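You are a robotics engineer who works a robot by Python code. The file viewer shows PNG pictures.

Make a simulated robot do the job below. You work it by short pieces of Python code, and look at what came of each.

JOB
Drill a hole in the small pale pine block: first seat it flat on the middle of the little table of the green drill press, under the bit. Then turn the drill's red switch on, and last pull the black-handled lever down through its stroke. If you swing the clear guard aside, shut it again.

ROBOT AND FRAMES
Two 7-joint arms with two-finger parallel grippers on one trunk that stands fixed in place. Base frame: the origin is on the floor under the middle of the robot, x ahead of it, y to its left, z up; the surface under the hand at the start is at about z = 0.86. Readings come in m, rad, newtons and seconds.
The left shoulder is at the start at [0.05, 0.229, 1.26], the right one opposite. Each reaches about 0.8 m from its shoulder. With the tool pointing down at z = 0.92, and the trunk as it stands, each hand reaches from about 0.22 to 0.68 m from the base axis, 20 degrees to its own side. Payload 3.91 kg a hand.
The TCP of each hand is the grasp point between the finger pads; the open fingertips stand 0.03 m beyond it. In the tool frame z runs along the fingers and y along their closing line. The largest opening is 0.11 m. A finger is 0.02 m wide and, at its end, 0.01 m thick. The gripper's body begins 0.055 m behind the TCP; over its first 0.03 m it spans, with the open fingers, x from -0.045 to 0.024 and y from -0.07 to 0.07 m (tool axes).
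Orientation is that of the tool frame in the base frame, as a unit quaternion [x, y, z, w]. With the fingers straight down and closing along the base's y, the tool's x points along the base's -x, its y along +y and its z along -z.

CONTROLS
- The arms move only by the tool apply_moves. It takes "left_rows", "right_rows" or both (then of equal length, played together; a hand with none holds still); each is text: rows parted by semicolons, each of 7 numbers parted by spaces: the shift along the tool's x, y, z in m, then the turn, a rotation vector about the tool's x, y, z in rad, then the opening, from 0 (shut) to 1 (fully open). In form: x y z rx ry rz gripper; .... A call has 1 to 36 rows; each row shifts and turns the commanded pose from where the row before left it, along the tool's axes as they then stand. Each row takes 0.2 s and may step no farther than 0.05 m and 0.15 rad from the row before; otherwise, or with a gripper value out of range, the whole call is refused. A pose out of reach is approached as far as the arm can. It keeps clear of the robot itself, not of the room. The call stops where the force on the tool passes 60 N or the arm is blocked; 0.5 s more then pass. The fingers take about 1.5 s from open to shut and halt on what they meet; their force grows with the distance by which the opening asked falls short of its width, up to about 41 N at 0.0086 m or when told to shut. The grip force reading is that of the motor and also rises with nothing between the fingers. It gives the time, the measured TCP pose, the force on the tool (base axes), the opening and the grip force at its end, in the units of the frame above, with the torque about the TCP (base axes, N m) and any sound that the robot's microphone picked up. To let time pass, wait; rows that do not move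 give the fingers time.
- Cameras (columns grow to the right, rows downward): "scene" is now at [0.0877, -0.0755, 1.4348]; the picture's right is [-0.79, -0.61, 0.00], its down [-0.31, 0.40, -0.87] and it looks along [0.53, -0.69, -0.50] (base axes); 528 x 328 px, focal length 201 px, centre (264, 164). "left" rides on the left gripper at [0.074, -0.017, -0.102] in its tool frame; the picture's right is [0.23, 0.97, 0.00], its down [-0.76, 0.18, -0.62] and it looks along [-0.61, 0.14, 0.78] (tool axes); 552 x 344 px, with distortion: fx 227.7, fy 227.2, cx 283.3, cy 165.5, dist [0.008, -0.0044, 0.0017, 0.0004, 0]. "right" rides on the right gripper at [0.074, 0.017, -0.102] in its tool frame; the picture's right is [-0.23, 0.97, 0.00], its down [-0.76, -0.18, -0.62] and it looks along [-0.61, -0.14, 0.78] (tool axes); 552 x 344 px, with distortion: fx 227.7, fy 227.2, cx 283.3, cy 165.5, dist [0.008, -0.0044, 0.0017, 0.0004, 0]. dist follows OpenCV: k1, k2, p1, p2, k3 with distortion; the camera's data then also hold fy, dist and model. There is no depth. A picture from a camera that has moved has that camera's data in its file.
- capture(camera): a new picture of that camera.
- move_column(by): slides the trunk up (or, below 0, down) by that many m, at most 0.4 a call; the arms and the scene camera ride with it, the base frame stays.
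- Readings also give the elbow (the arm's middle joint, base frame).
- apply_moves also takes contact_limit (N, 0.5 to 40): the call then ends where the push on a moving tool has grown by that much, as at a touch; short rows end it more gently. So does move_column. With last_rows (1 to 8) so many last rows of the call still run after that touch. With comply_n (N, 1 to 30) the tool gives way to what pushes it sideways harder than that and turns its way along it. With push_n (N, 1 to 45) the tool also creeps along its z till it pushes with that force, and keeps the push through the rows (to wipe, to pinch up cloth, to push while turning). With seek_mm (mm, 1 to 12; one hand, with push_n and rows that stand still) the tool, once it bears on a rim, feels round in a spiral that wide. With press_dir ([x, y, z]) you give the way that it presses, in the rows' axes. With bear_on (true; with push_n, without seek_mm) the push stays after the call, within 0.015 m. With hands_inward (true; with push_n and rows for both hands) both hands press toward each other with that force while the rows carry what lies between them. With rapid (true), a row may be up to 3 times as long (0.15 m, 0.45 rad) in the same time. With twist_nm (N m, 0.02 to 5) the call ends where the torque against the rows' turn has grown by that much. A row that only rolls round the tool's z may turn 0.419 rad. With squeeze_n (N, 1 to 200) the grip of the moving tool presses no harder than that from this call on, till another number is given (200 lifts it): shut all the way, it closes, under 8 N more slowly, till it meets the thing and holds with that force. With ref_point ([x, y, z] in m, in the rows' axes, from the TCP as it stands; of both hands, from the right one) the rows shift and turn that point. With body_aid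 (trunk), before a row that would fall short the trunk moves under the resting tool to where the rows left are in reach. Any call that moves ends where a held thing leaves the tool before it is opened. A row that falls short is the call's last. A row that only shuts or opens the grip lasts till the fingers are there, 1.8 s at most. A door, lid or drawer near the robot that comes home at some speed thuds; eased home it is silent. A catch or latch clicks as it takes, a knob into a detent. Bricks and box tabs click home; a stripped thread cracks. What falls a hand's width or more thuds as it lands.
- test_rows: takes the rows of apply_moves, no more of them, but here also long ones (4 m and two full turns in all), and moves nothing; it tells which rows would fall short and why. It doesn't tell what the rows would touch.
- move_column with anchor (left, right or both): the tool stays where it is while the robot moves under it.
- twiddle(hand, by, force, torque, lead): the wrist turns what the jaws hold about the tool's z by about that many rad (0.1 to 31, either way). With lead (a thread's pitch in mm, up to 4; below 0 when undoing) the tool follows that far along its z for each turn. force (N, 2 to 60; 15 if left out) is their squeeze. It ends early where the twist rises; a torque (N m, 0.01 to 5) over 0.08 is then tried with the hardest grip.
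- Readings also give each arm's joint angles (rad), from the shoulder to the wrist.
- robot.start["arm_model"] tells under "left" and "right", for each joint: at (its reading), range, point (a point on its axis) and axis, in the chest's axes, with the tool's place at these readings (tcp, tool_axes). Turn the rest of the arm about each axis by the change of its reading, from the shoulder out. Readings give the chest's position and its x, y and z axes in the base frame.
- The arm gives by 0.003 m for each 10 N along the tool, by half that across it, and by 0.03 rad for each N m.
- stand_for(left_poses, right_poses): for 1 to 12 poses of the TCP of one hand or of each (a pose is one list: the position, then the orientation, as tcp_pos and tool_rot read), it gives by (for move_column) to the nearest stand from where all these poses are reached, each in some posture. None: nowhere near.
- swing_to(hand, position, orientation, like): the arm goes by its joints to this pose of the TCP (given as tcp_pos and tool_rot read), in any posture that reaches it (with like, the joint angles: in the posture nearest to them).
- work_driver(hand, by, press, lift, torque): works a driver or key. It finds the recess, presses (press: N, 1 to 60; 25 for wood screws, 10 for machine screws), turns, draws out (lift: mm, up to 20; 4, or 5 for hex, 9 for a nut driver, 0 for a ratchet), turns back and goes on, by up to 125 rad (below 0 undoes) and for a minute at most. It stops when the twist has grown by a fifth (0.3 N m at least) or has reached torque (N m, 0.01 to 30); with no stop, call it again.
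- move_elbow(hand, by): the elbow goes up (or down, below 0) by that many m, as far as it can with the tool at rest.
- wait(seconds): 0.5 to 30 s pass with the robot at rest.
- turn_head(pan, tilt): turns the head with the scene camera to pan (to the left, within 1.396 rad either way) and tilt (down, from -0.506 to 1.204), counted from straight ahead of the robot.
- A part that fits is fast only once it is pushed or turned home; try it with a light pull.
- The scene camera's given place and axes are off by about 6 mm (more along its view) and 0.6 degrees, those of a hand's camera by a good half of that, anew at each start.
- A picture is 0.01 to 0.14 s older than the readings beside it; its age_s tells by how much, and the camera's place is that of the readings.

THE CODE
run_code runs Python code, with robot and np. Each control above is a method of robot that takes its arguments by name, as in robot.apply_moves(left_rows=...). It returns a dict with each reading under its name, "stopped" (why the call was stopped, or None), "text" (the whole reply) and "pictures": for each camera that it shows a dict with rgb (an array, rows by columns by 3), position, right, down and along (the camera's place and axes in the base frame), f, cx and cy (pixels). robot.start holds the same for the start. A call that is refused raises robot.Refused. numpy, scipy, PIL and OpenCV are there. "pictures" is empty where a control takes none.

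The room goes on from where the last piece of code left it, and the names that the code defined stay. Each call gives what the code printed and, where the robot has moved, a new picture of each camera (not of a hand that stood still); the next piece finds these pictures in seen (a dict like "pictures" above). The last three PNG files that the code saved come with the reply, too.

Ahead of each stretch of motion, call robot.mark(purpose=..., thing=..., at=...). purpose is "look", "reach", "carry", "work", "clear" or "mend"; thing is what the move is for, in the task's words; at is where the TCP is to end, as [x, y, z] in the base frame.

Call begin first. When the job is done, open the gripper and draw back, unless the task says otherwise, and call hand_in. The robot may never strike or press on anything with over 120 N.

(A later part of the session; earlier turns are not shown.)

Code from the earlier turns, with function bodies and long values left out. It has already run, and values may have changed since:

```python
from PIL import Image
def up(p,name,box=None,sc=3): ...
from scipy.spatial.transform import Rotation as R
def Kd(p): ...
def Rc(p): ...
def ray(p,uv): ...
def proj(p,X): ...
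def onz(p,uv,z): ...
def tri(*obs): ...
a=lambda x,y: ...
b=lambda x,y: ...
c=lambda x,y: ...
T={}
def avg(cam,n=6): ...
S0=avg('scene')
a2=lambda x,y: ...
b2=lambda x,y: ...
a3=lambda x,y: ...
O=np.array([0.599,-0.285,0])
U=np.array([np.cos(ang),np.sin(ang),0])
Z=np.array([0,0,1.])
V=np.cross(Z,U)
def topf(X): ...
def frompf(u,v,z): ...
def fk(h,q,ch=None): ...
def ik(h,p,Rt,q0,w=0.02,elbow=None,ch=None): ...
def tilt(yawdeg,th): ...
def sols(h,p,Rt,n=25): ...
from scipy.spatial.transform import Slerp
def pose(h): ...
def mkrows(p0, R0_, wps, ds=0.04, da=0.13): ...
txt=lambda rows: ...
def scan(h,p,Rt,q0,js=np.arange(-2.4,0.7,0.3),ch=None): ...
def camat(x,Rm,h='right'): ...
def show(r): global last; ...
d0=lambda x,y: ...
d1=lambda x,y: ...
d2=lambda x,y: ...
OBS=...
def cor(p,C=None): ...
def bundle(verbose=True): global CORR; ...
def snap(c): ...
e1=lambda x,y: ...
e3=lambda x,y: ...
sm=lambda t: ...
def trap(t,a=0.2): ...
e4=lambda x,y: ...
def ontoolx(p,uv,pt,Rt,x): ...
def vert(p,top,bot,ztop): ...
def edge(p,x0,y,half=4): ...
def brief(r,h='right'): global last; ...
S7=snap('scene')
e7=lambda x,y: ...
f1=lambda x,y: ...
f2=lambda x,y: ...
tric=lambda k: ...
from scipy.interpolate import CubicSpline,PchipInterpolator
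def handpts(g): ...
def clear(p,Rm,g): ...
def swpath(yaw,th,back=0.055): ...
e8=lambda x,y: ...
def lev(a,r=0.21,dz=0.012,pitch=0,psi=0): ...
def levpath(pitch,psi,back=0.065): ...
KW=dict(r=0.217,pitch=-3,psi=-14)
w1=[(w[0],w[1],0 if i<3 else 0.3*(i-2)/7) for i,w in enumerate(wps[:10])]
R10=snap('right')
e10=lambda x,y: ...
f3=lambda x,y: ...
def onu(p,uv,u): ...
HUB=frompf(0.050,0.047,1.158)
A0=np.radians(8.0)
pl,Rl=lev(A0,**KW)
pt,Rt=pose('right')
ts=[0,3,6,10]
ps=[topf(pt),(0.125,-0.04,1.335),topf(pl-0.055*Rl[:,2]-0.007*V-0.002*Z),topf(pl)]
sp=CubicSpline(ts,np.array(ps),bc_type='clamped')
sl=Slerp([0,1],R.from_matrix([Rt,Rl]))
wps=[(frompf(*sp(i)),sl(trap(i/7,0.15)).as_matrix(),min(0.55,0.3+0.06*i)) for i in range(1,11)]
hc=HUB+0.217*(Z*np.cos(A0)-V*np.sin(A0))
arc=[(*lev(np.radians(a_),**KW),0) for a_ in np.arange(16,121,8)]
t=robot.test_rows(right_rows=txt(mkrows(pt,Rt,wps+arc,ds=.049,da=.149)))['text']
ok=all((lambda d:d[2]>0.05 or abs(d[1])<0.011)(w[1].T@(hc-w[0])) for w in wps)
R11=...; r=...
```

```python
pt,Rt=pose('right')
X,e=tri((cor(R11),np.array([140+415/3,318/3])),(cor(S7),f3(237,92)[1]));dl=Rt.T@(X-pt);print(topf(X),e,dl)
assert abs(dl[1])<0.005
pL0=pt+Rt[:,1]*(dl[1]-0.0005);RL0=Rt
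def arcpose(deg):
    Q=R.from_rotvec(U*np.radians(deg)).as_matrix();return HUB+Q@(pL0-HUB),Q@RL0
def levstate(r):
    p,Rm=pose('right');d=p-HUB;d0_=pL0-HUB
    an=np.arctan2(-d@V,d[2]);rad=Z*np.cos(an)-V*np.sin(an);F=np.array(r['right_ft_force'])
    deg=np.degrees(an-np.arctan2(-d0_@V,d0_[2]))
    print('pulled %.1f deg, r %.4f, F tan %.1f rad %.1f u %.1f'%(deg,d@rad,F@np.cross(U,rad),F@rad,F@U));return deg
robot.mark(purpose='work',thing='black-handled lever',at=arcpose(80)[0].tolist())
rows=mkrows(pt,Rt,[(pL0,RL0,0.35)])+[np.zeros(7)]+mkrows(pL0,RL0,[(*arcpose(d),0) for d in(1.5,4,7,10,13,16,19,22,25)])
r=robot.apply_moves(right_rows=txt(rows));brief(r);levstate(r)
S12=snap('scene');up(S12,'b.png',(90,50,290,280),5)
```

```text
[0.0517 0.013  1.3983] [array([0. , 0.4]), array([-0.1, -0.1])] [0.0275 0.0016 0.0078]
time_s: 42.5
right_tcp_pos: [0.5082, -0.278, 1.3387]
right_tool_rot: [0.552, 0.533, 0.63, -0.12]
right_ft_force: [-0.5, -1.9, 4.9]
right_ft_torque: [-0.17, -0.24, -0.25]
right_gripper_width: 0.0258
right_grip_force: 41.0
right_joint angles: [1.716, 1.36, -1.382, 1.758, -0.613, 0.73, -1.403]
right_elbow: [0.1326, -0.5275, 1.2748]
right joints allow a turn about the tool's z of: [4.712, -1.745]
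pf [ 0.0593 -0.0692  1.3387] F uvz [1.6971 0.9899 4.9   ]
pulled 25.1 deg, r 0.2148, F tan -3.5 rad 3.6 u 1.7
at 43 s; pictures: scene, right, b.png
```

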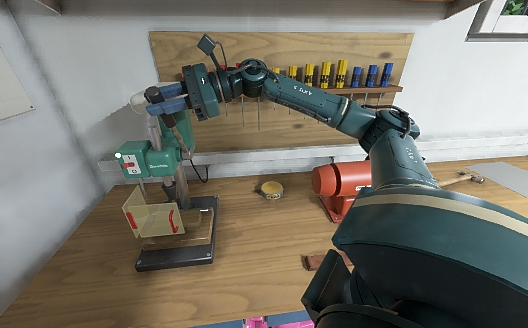

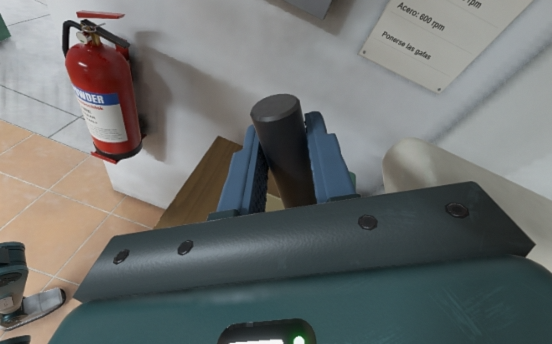

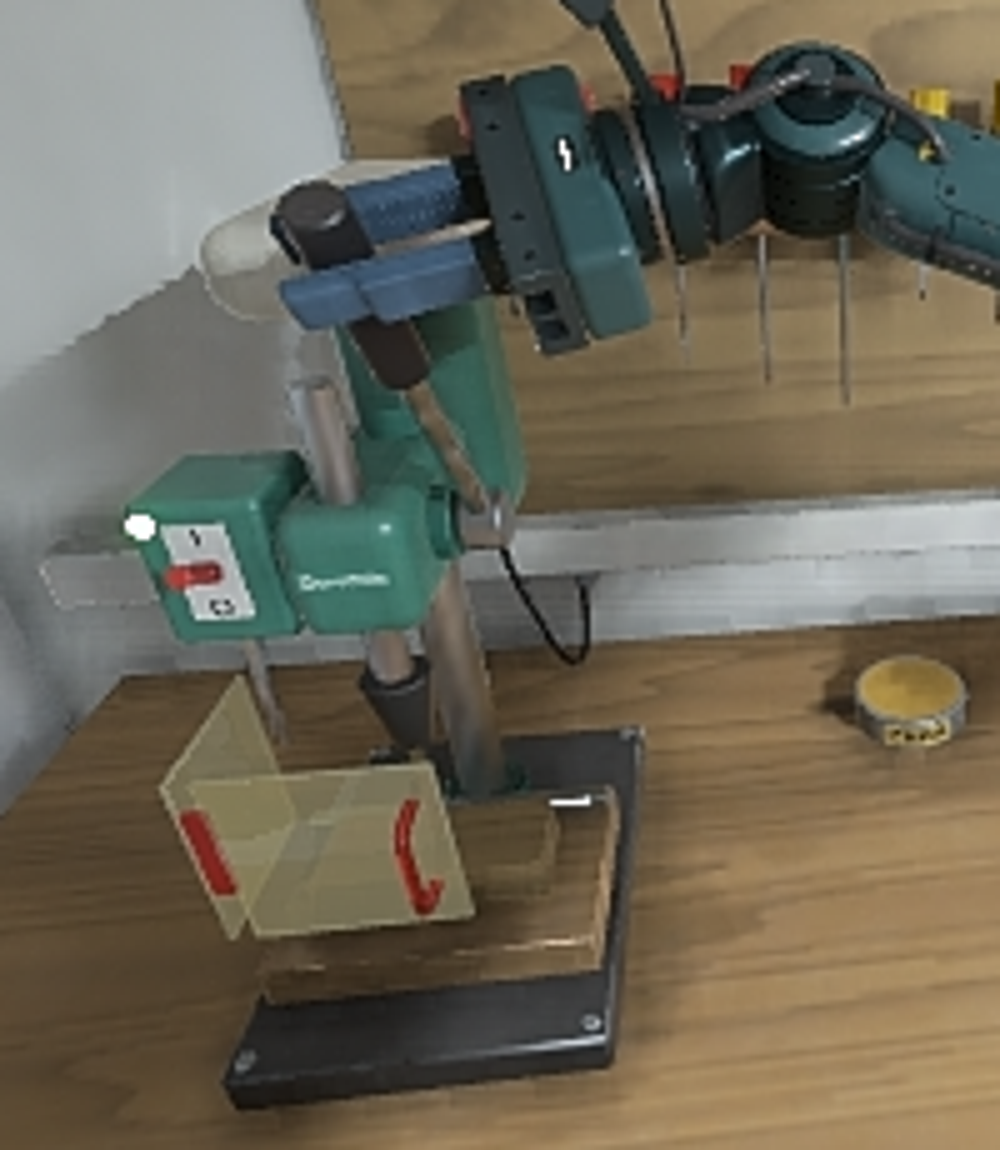

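```python
def quillz(p,uv):
    o,v=ray(cor(p),np.array(uv,float));A=T['quillTop'];t=((A-o)[:2]@v[:2])/(v[:2]@v[:2]);return (o+t*v)[2]
print('travel',T['quillTop'][2]-quillz(S12,(90+312/5,50+383/5)))
rows=mkrows(*pose('right'),[(*arcpose(d),0) for d in np.arange(27,78,2)])
r=robot.apply_moves(right_rows=txt(rows),contact_limit=18);brief(r);deg=levstate(r)
S13=snap('scene');up(S13,'b.png',(90,50,290,280),5);L13=snap('left');up(L13,'a.png',(0,0,320,280),3)
```

```text
travel 0.02647917488800111
time_s: 50.8
right_tcp_pos: [0.4413, -0.2133, 1.1945]
right_tool_rot: [0.359, 0.7, 0.582, 0.205]
right_ft_force: [4.8, -2.8, 9.4]
right_ft_torque: [0.25, 0.4, -0.08]
right_gripper_width: 0.0258
right_grip_force: 40.9
right_joint angles: [1.473, 1.529, -1.55, 2.316, -1.782, 0.188, -1.276]
right_elbow: [0.0825, -0.5361, 1.2606]
right joints allow a turn about the tool's z of: [4.189, -1.745]
stopped in row 26 (right hand): the force on the tool changed by as much as was asked; the commanded pose now lies on the row's line, as far along as the tool got
pf [ 0.0608 -0.1622  1.1945] F uvz [-1.4142  5.374   9.4   ]
pulled 72.5 deg, r 0.2124, F tan -10.2 rad -3.7 u -1.4
at 51 s; pictures: scene, right, b.png, a.png
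```

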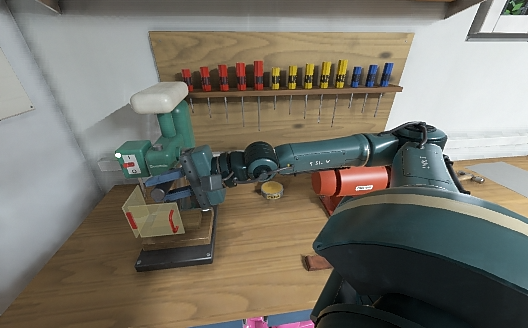

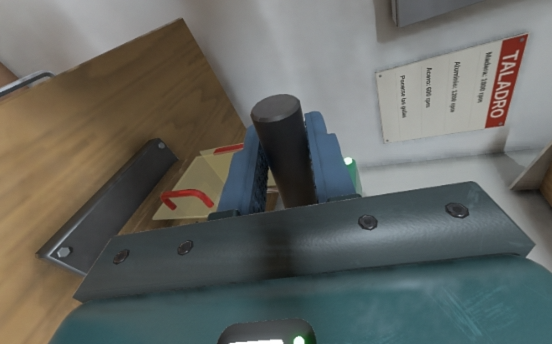

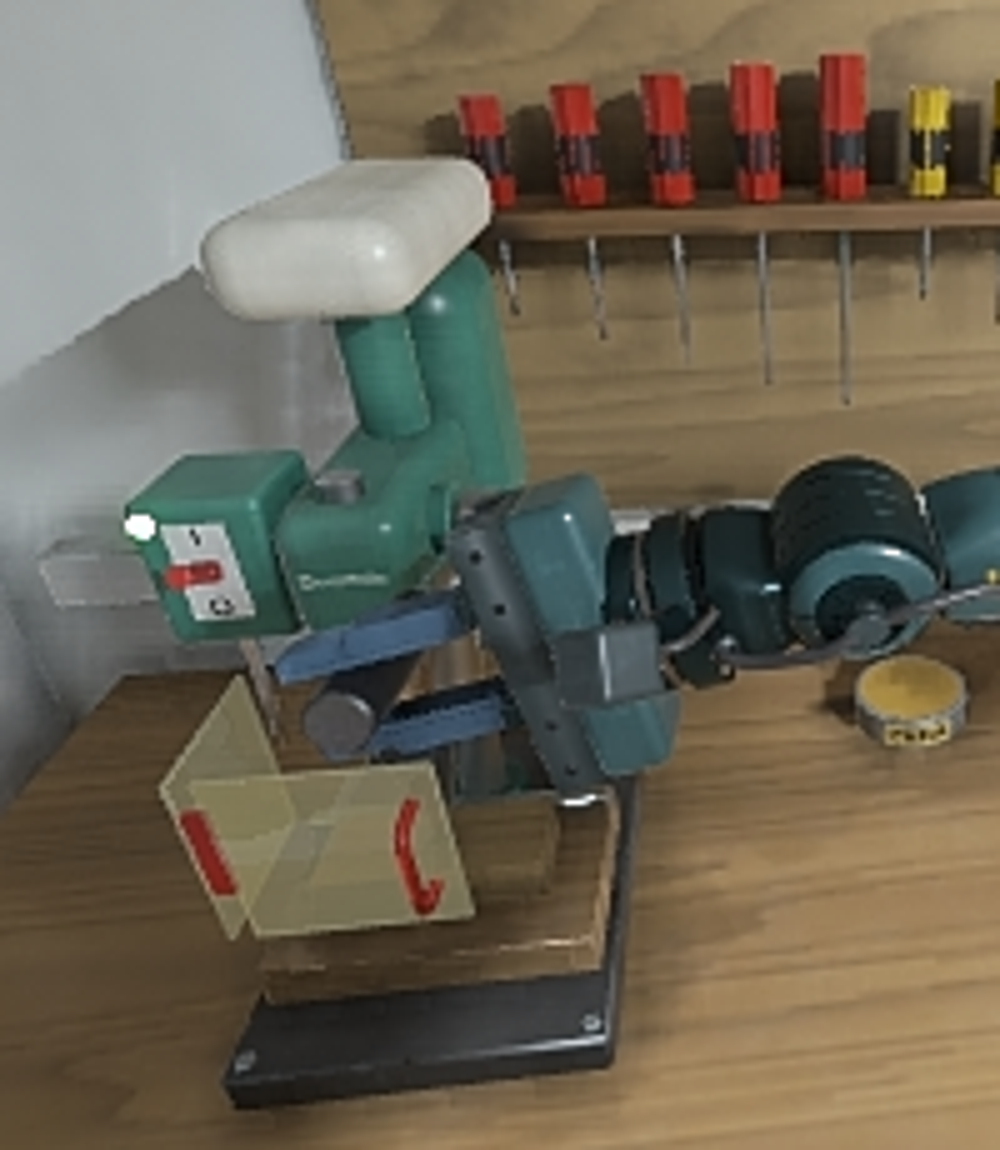

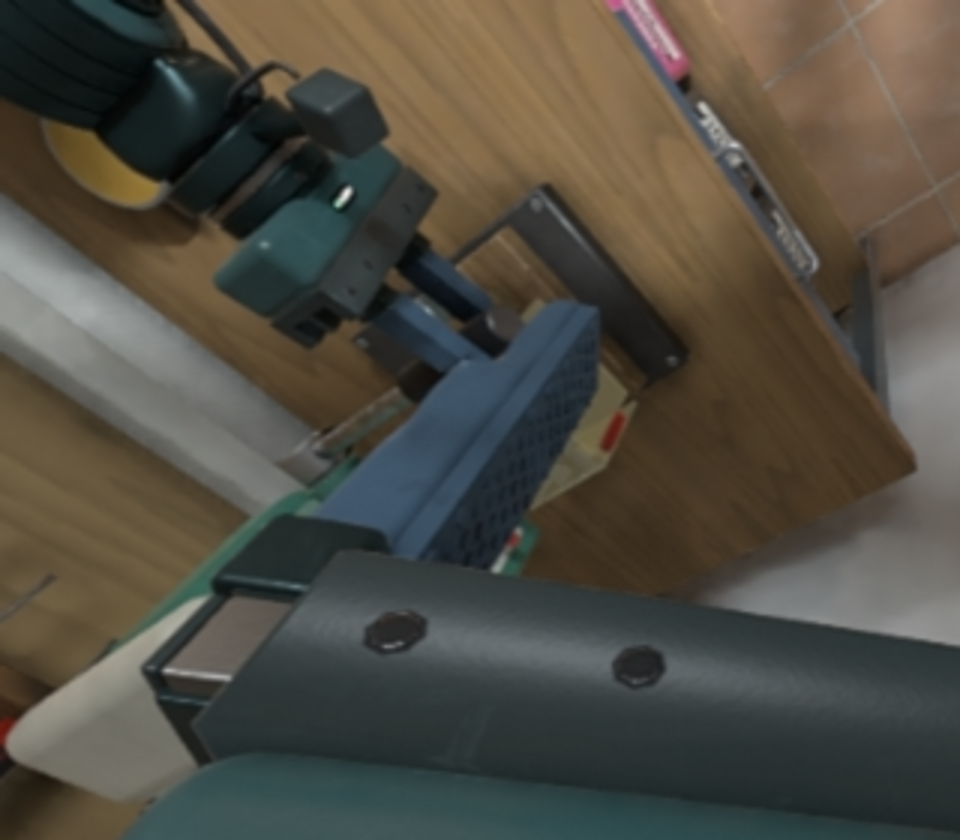

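```python
print('travel',T['quillTop'][2]-quillz(S13,(90+337/5,50+478/5)))
pc,Rc_=pose('right')
def arcfrom(p,Rm,deg):
    Q=R.from_rotvec(U*np.radians(deg)).as_matrix();return HUB+Q@(p-HUB),Q@Rm
rows=mkrows(pc,Rc_,[(*arcfrom(pc,Rc_,d),0) for d in np.arange(0.5,10.1,0.5)])
r=robot.apply_moves(right_rows=txt(rows),contact_limit=16);brief(r);deg=levstate(r)
S14=snap('scene');up(S14,'b.png',(110,130,230,280),8)
```

```text
travel 0.079042911086318
time_s: 54.6
right_tcp_pos: [0.4411, -0.211, 1.1812]
right_tool_rot: [0.337, 0.701, 0.577, 0.249]
right_ft_force: [4.9, -3.1, 18.4]
right_ft_torque: [0.64, 0.68, -0.39]
right_gripper_width: 0.0259
right_grip_force: 41.0
right_joint angles: [1.337, 1.527, -1.491, 2.339, -2.414, 0.147, -0.785]
right_elbow: [0.0819, -0.5406, 1.2528]
right joints allow a turn about the tool's z of: [4.014, -2.618]
heard: thud
stopped in row 16 (right hand): the force on the tool changed by as much as was asked; the commanded pose now lies on the row's line, as far along as the tool got
pf [ 0.0593 -0.164   1.1812] F uvz [-1.2728  5.6569 18.4   ]
pulled 76.1 deg, r 0.2122, F tan -18.9 rad -3.6 u -1.3
at 55 s; pictures: scene, right, b.png
```

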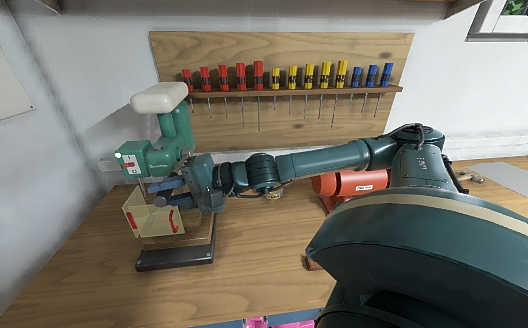

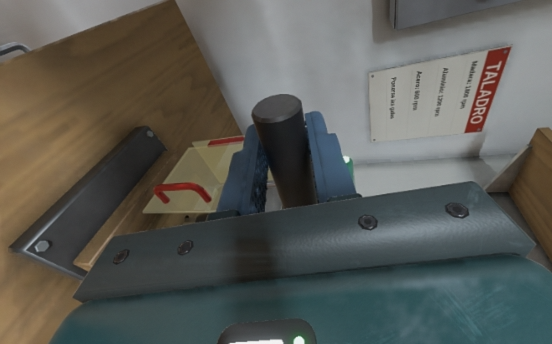

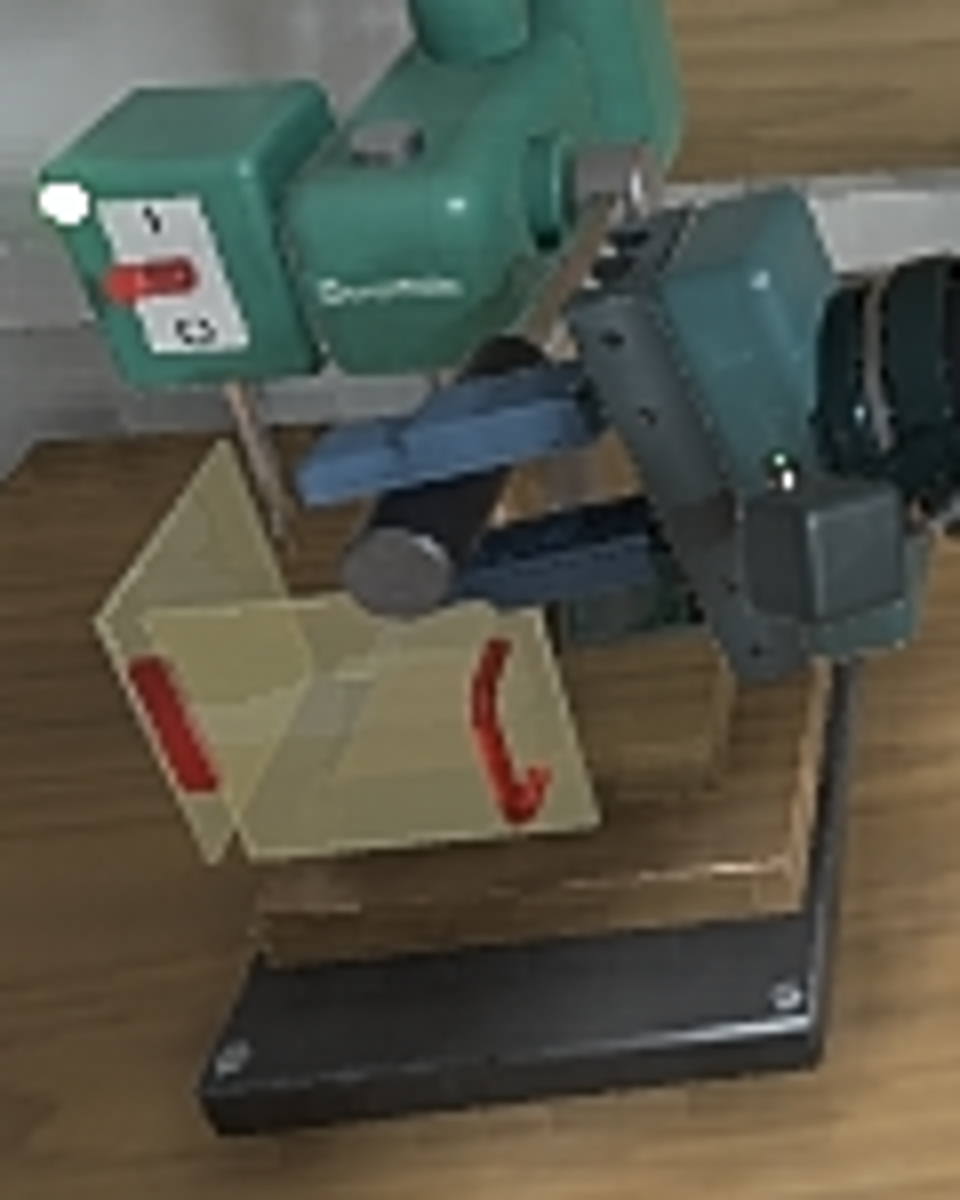

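```python
pc,Rc_=pose('right')
rows=mkrows(pc,Rc_,[(*arcfrom(pc,Rc_,d),0) for d in np.arange(0.25,4.1,0.25)])
r=robot.apply_moves(right_rows=txt(rows),contact_limit=11);brief(r);deg=levstate(r)
S15=snap('scene')
ims=[np.array(Image.fromarray(p['rgb'][135:165,140:200]).resize((960,480),Image.BICUBIC)) for p in(S13,S14,S15)]
Image.fromarray(np.vstack(ims)).save('b.png')
```

```text
time_s: 58.5
right_tcp_pos: [0.441, -0.2102, 1.1786]
right_tool_rot: [0.325, 0.698, 0.579, 0.268]
right_ft_force: [5.1, -2.8, 20.6]
right_ft_torque: [0.73, 0.68, -0.38]
right_gripper_width: 0.0261
right_grip_force: 40.9
right_joint angles: [1.201, 1.524, -1.388, 2.344, -2.78, 0.141, -0.482]
right_elbow: [0.0829, -0.5396, 1.2527]
right joints allow a turn about the tool's z of: [5.236, -2.443]
stopped in row 16 (right hand): the force on the tool changed by as much as was asked; the commanded pose now lies on the row's line, as far along as the tool got
pf [ 0.0588 -0.1646  1.1786] F uvz [-1.6263  5.5861 20.6   ]
pulled 76.8 deg, r 0.2126, F tan -21.0 rad -3.6 u -1.6
at 59 s; pictures: scene, right, b.png
```

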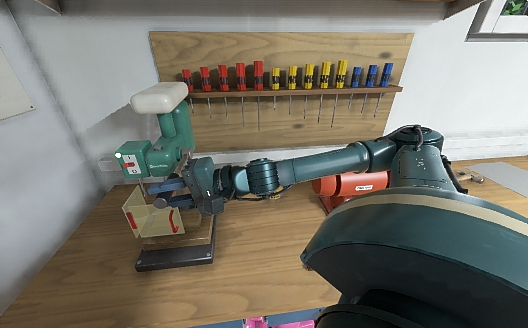

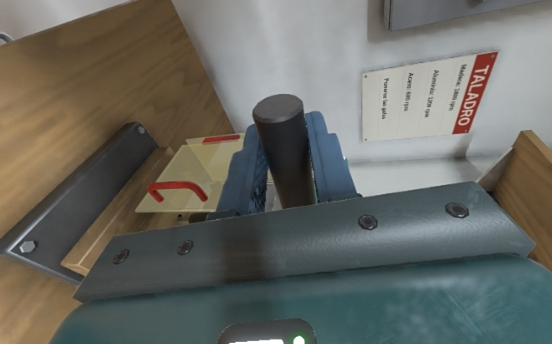

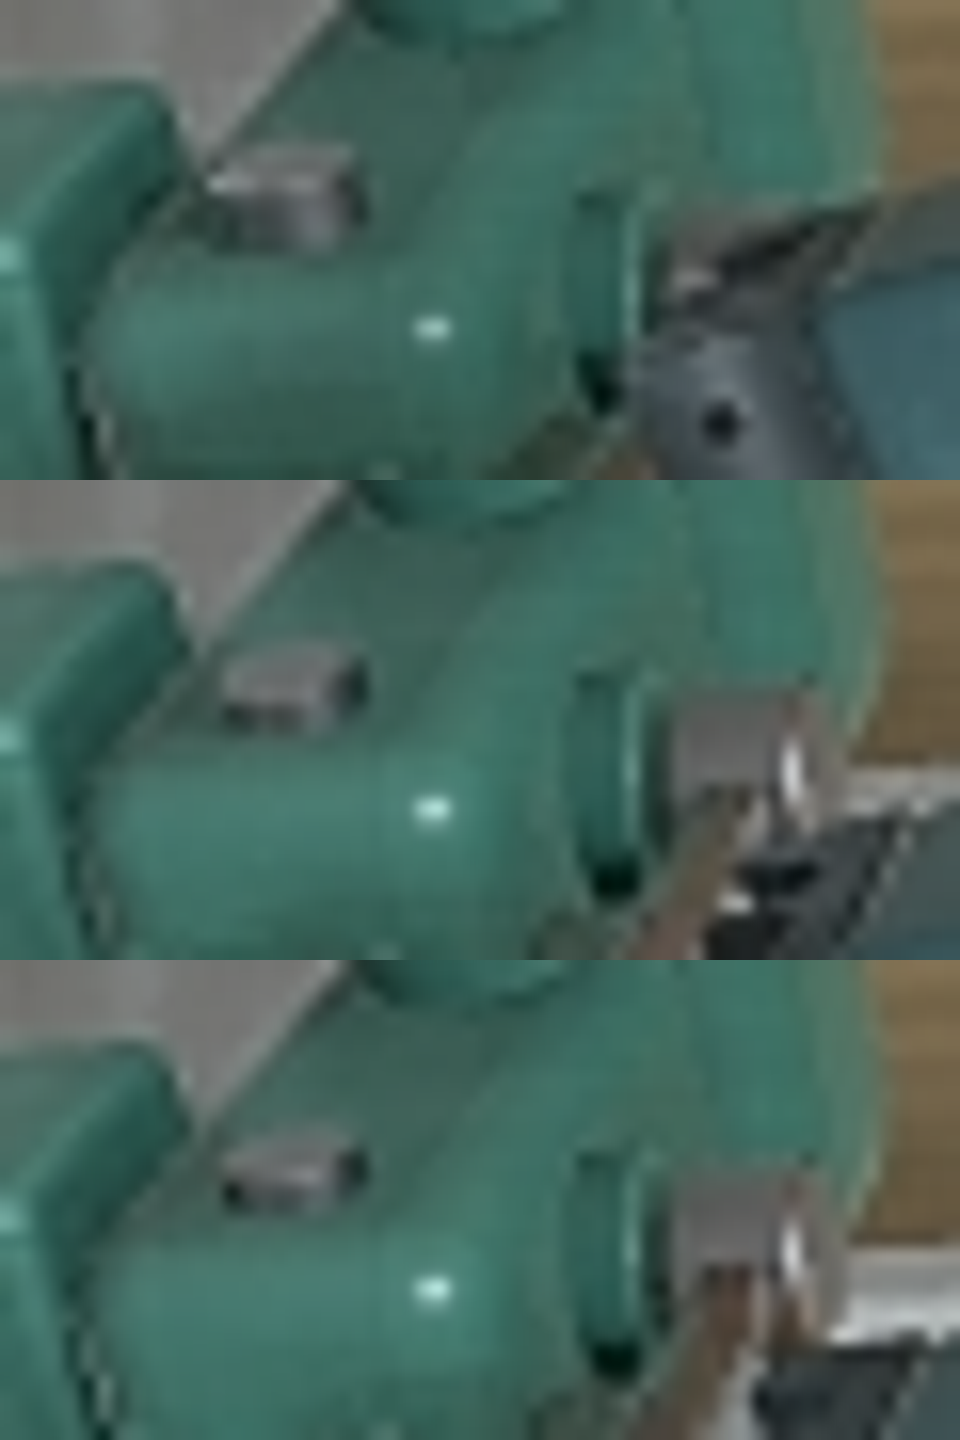

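```python
pc,Rc_=pose('right');pn_,Rn_=arcpose(deg)
dR=R.from_matrix(Rn_.T@Rc_).as_rotvec();dp=Rn_.T@(pc-pn_);print(dR,dp)
wps=[]
for i in range(1,23):
    f=trap(i/22,0.15);d=deg*(1-f)+0.3*f;p_,R_=arcpose(d);k=max(0,1-i/6)
    wps.append((p_+R_@dp*(1-f),R_@R.from_rotvec(dR*k).as_matrix(),0))
rows=mkrows(pc,Rc_,wps);t=robot.test_rows(right_rows=txt(rows))['text'];print(len(rows),t)
if t.startswith('every'):
    robot.mark(purpose='work',thing='black-handled lever',at=pL0.tolist())
    r=robot.apply_moves(right_rows=txt(rows));brief(r);deg=levstate(r)
    S16=snap('scene');up(S16,'b.png',(90,50,290,280),5)
```

```text
[-0.0665 -0.0484 -0.0681] [-0.0029  0.0005  0.002 ]
22 every row is in reach
time_s: 63.2
right_tcp_pos: [0.5654, -0.3375, 1.3709]
right_tool_rot: [0.613, 0.418, 0.607, -0.285]
right_ft_force: [-1.6, -2.0, 5.5]
right_ft_torque: [0.1, 0.15, 0.34]
right_gripper_width: 0.0256
right_grip_force: 41.3
right_joint angles: [1.698, 1.159, -1.319, 1.255, -0.426, 1.04, -1.234]
right_elbow: [0.1912, -0.5047, 1.2841]
right joints allow a turn about the tool's z of: [4.712, -1.92]
pf [0.0609 0.0134 1.3709] F uvz [2.5456 0.2828 5.5   ]
pulled 1.4 deg, r 0.2155, F tan -1.1 rad 5.4 u 2.5
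at 63 s; pictures: scene, right, b.png
```

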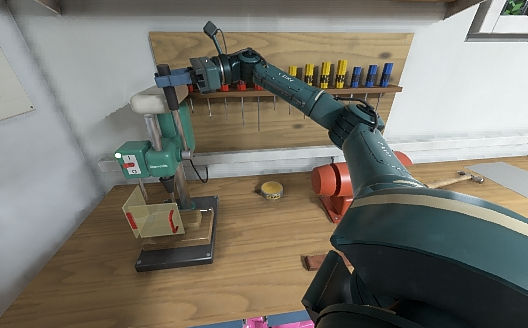

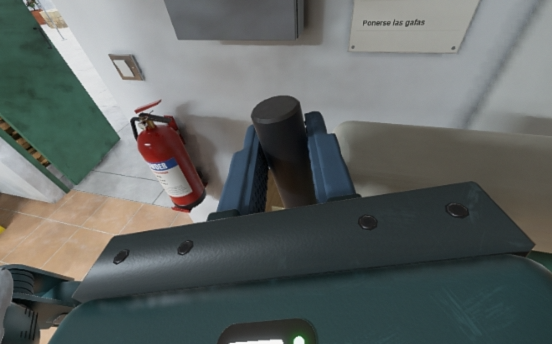

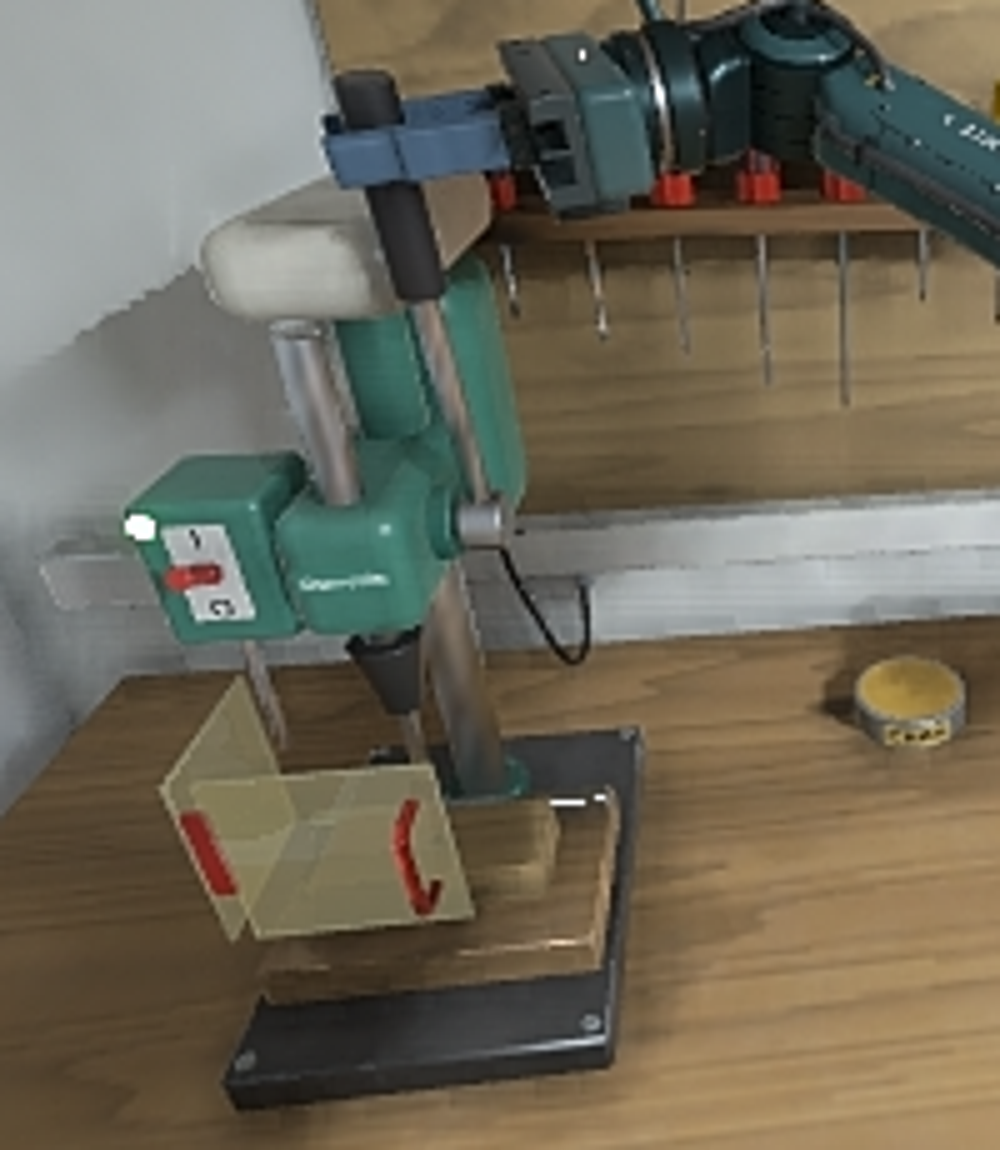

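```python
pt,Rt=pose('right');pe=frompf(0.23,-0.05,1.26);Re=tilt(35,68)
sp=CubicSpline([0,4,10],np.array([topf(pt),topf(pt-0.07*Rt[:,2]-0.005*Z),topf(pe)]),bc_type='clamped');sl=Slerp([0,1],R.from_matrix([Rt,Re]))
wps=[(frompf(*sp(i)),sl(trap((i-3)/7)).as_matrix(),0.7 if i<3 else 1.0) for i in range(1,11)]
for w in wps[:5]: print(topf(w[0]),clear(*w),w[1].T@(hc-w[0]))
rows=[np.r_[np.zeros(6),0.6]]+mkrows(pt,Rt,wps,ds=.049,da=.149);t=robot.test_rows(right_rows=txt(rows))['text'];print(t)
ok=all((lambda d:d[2]>0.05 or abs(d[1])<0.015)(w[1].T@(hc-w[0])) for w in wps)
if ok and t.startswith('every'):
    robot.mark(purpose='clear',thing='black-handled lever',at=pe.tolist())
    r=robot.apply_moves(right_rows=txt(rows));brief(r)
    R17=snap('right');S17=snap('scene');m=proj(cor(R17),T['mark2'])[0].astype(int);print(m)
    up(R17,'a.png',(m[0]-60,max(0,m[1]-60),m[0]+60,m[1]+40),9)
    Image.fromarray(np.vstack([S0['rgb'],S17['rgb']])).resize((1056,1312),Image.BICUBIC).save('b.png')
```

```text
[0.0667 0.0169 1.3733] [('lever', 0.0), ('cover', 0.017), ('head', 0.16)] [0.0006 0.0042 0.0161]
[0.0819 0.0241 1.3773] [('lever', 0.0), ('cover', 0.026), ('head', 0.167)] [-0.0013  0.0007  0.033 ]
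[0.1035 0.0304 1.3787] [('lever', 0.018), ('cover', 0.039), ('head', 0.175)] [-0.0003  0.0002  0.0555]
[0.1283 0.0307 1.373 ] [('lever', 0.03), ('cover', 0.056), ('head', 0.18)] [0.0085 0.0051 0.0789]
[0.1535 0.0219 1.3571] [('lever', 0.053), ('cover', 0.082), ('head', 0.179)] [0.0307 0.0141 0.0992]
every row is in reach
time_s: 67.7
right_tcp_pos: [0.404, -0.4086, 1.257]
right_tool_rot: [0.791, 0.248, 0.533, -0.168]
right_ft_force: [-0.2, 0.0, 0.1]
right_ft_torque: [-0.01, 0.01, 0.0]
right_gripper_width: 0.1094
right_grip_force: 0.1
right_joint angles: [1.583, 1.909, -1.351, 2.032, -0.806, 0.754, -0.707]
right_elbow: [-0.0356, -0.5293, 1.2642]
right joints allow a turn about the tool's z of: [5.061, -2.443]
pf [ 0.2253 -0.0505  1.257 ] F uvz [ 0.1414 -0.1414  0.1   ]
[311 131]
at 68 s; pictures: scene, right, a.png, b.png
```

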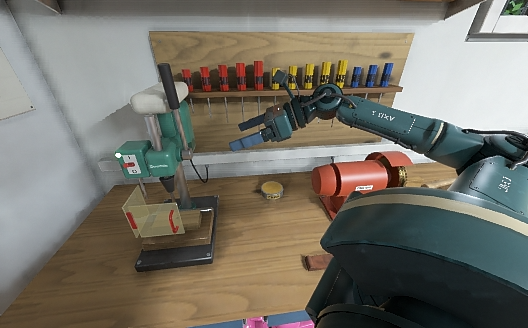

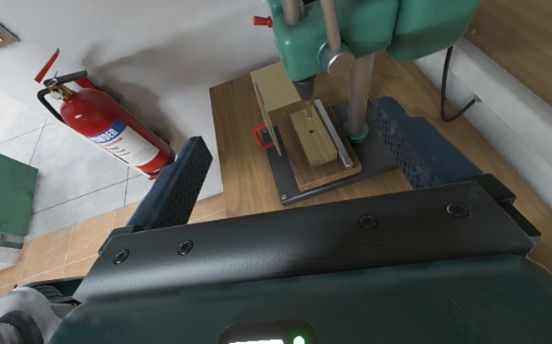

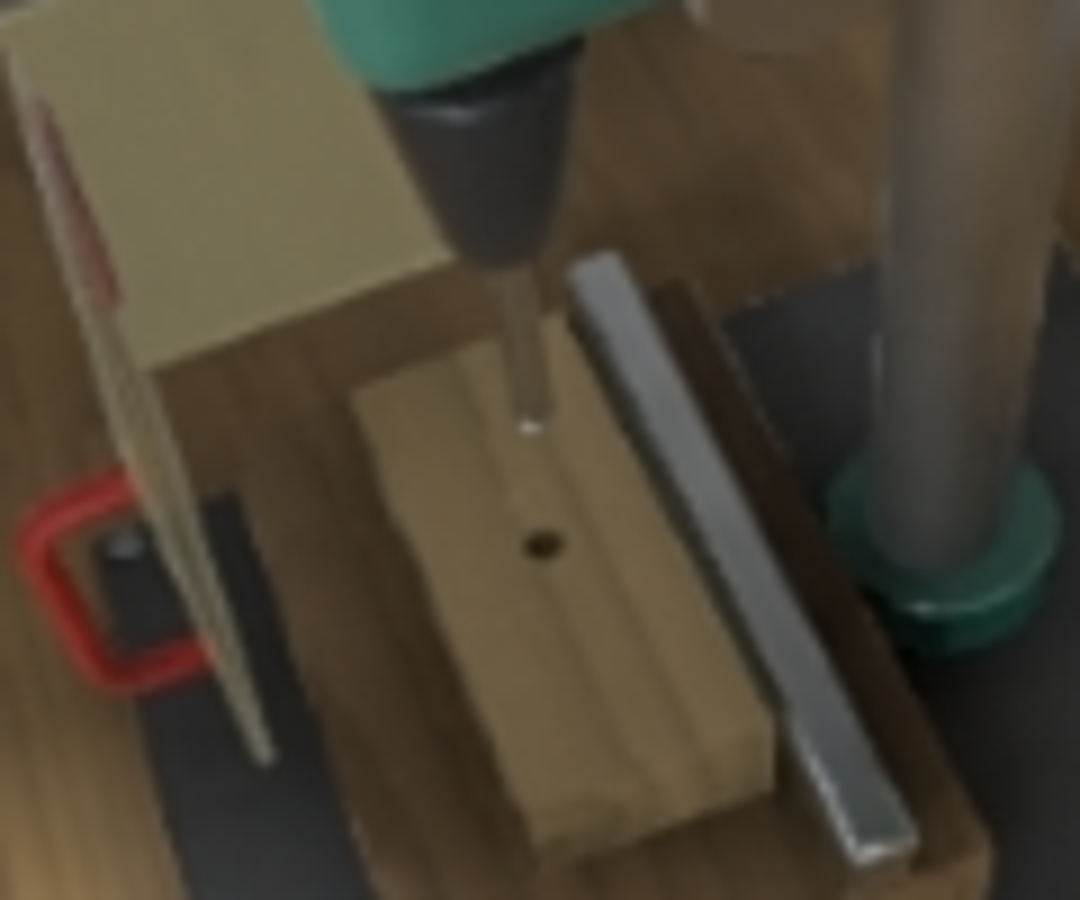

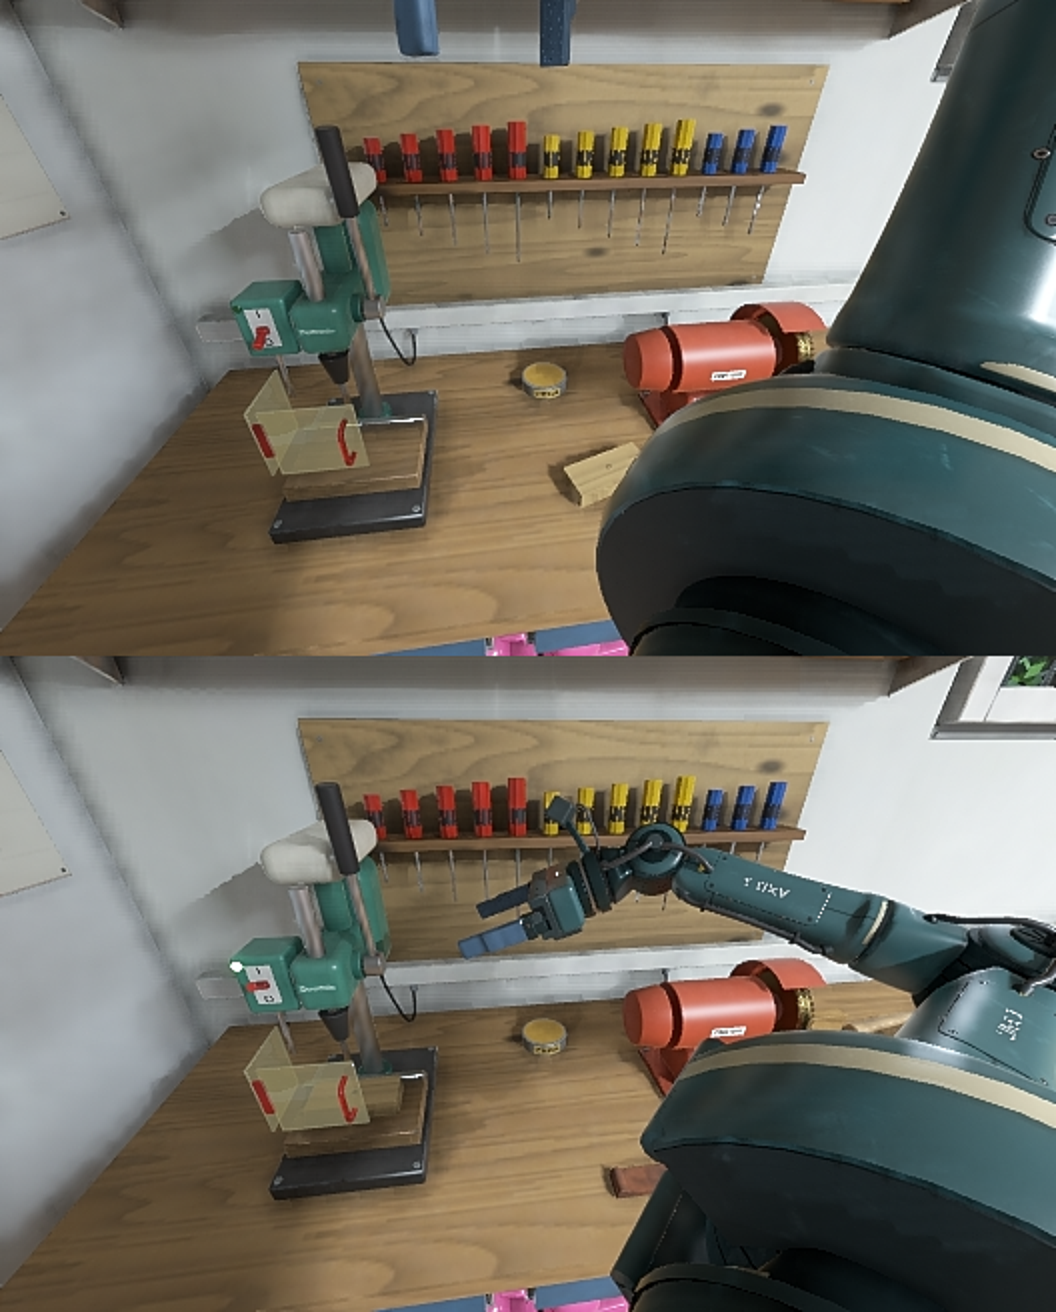

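Request:
hand_in()

```text
Handed in.
```

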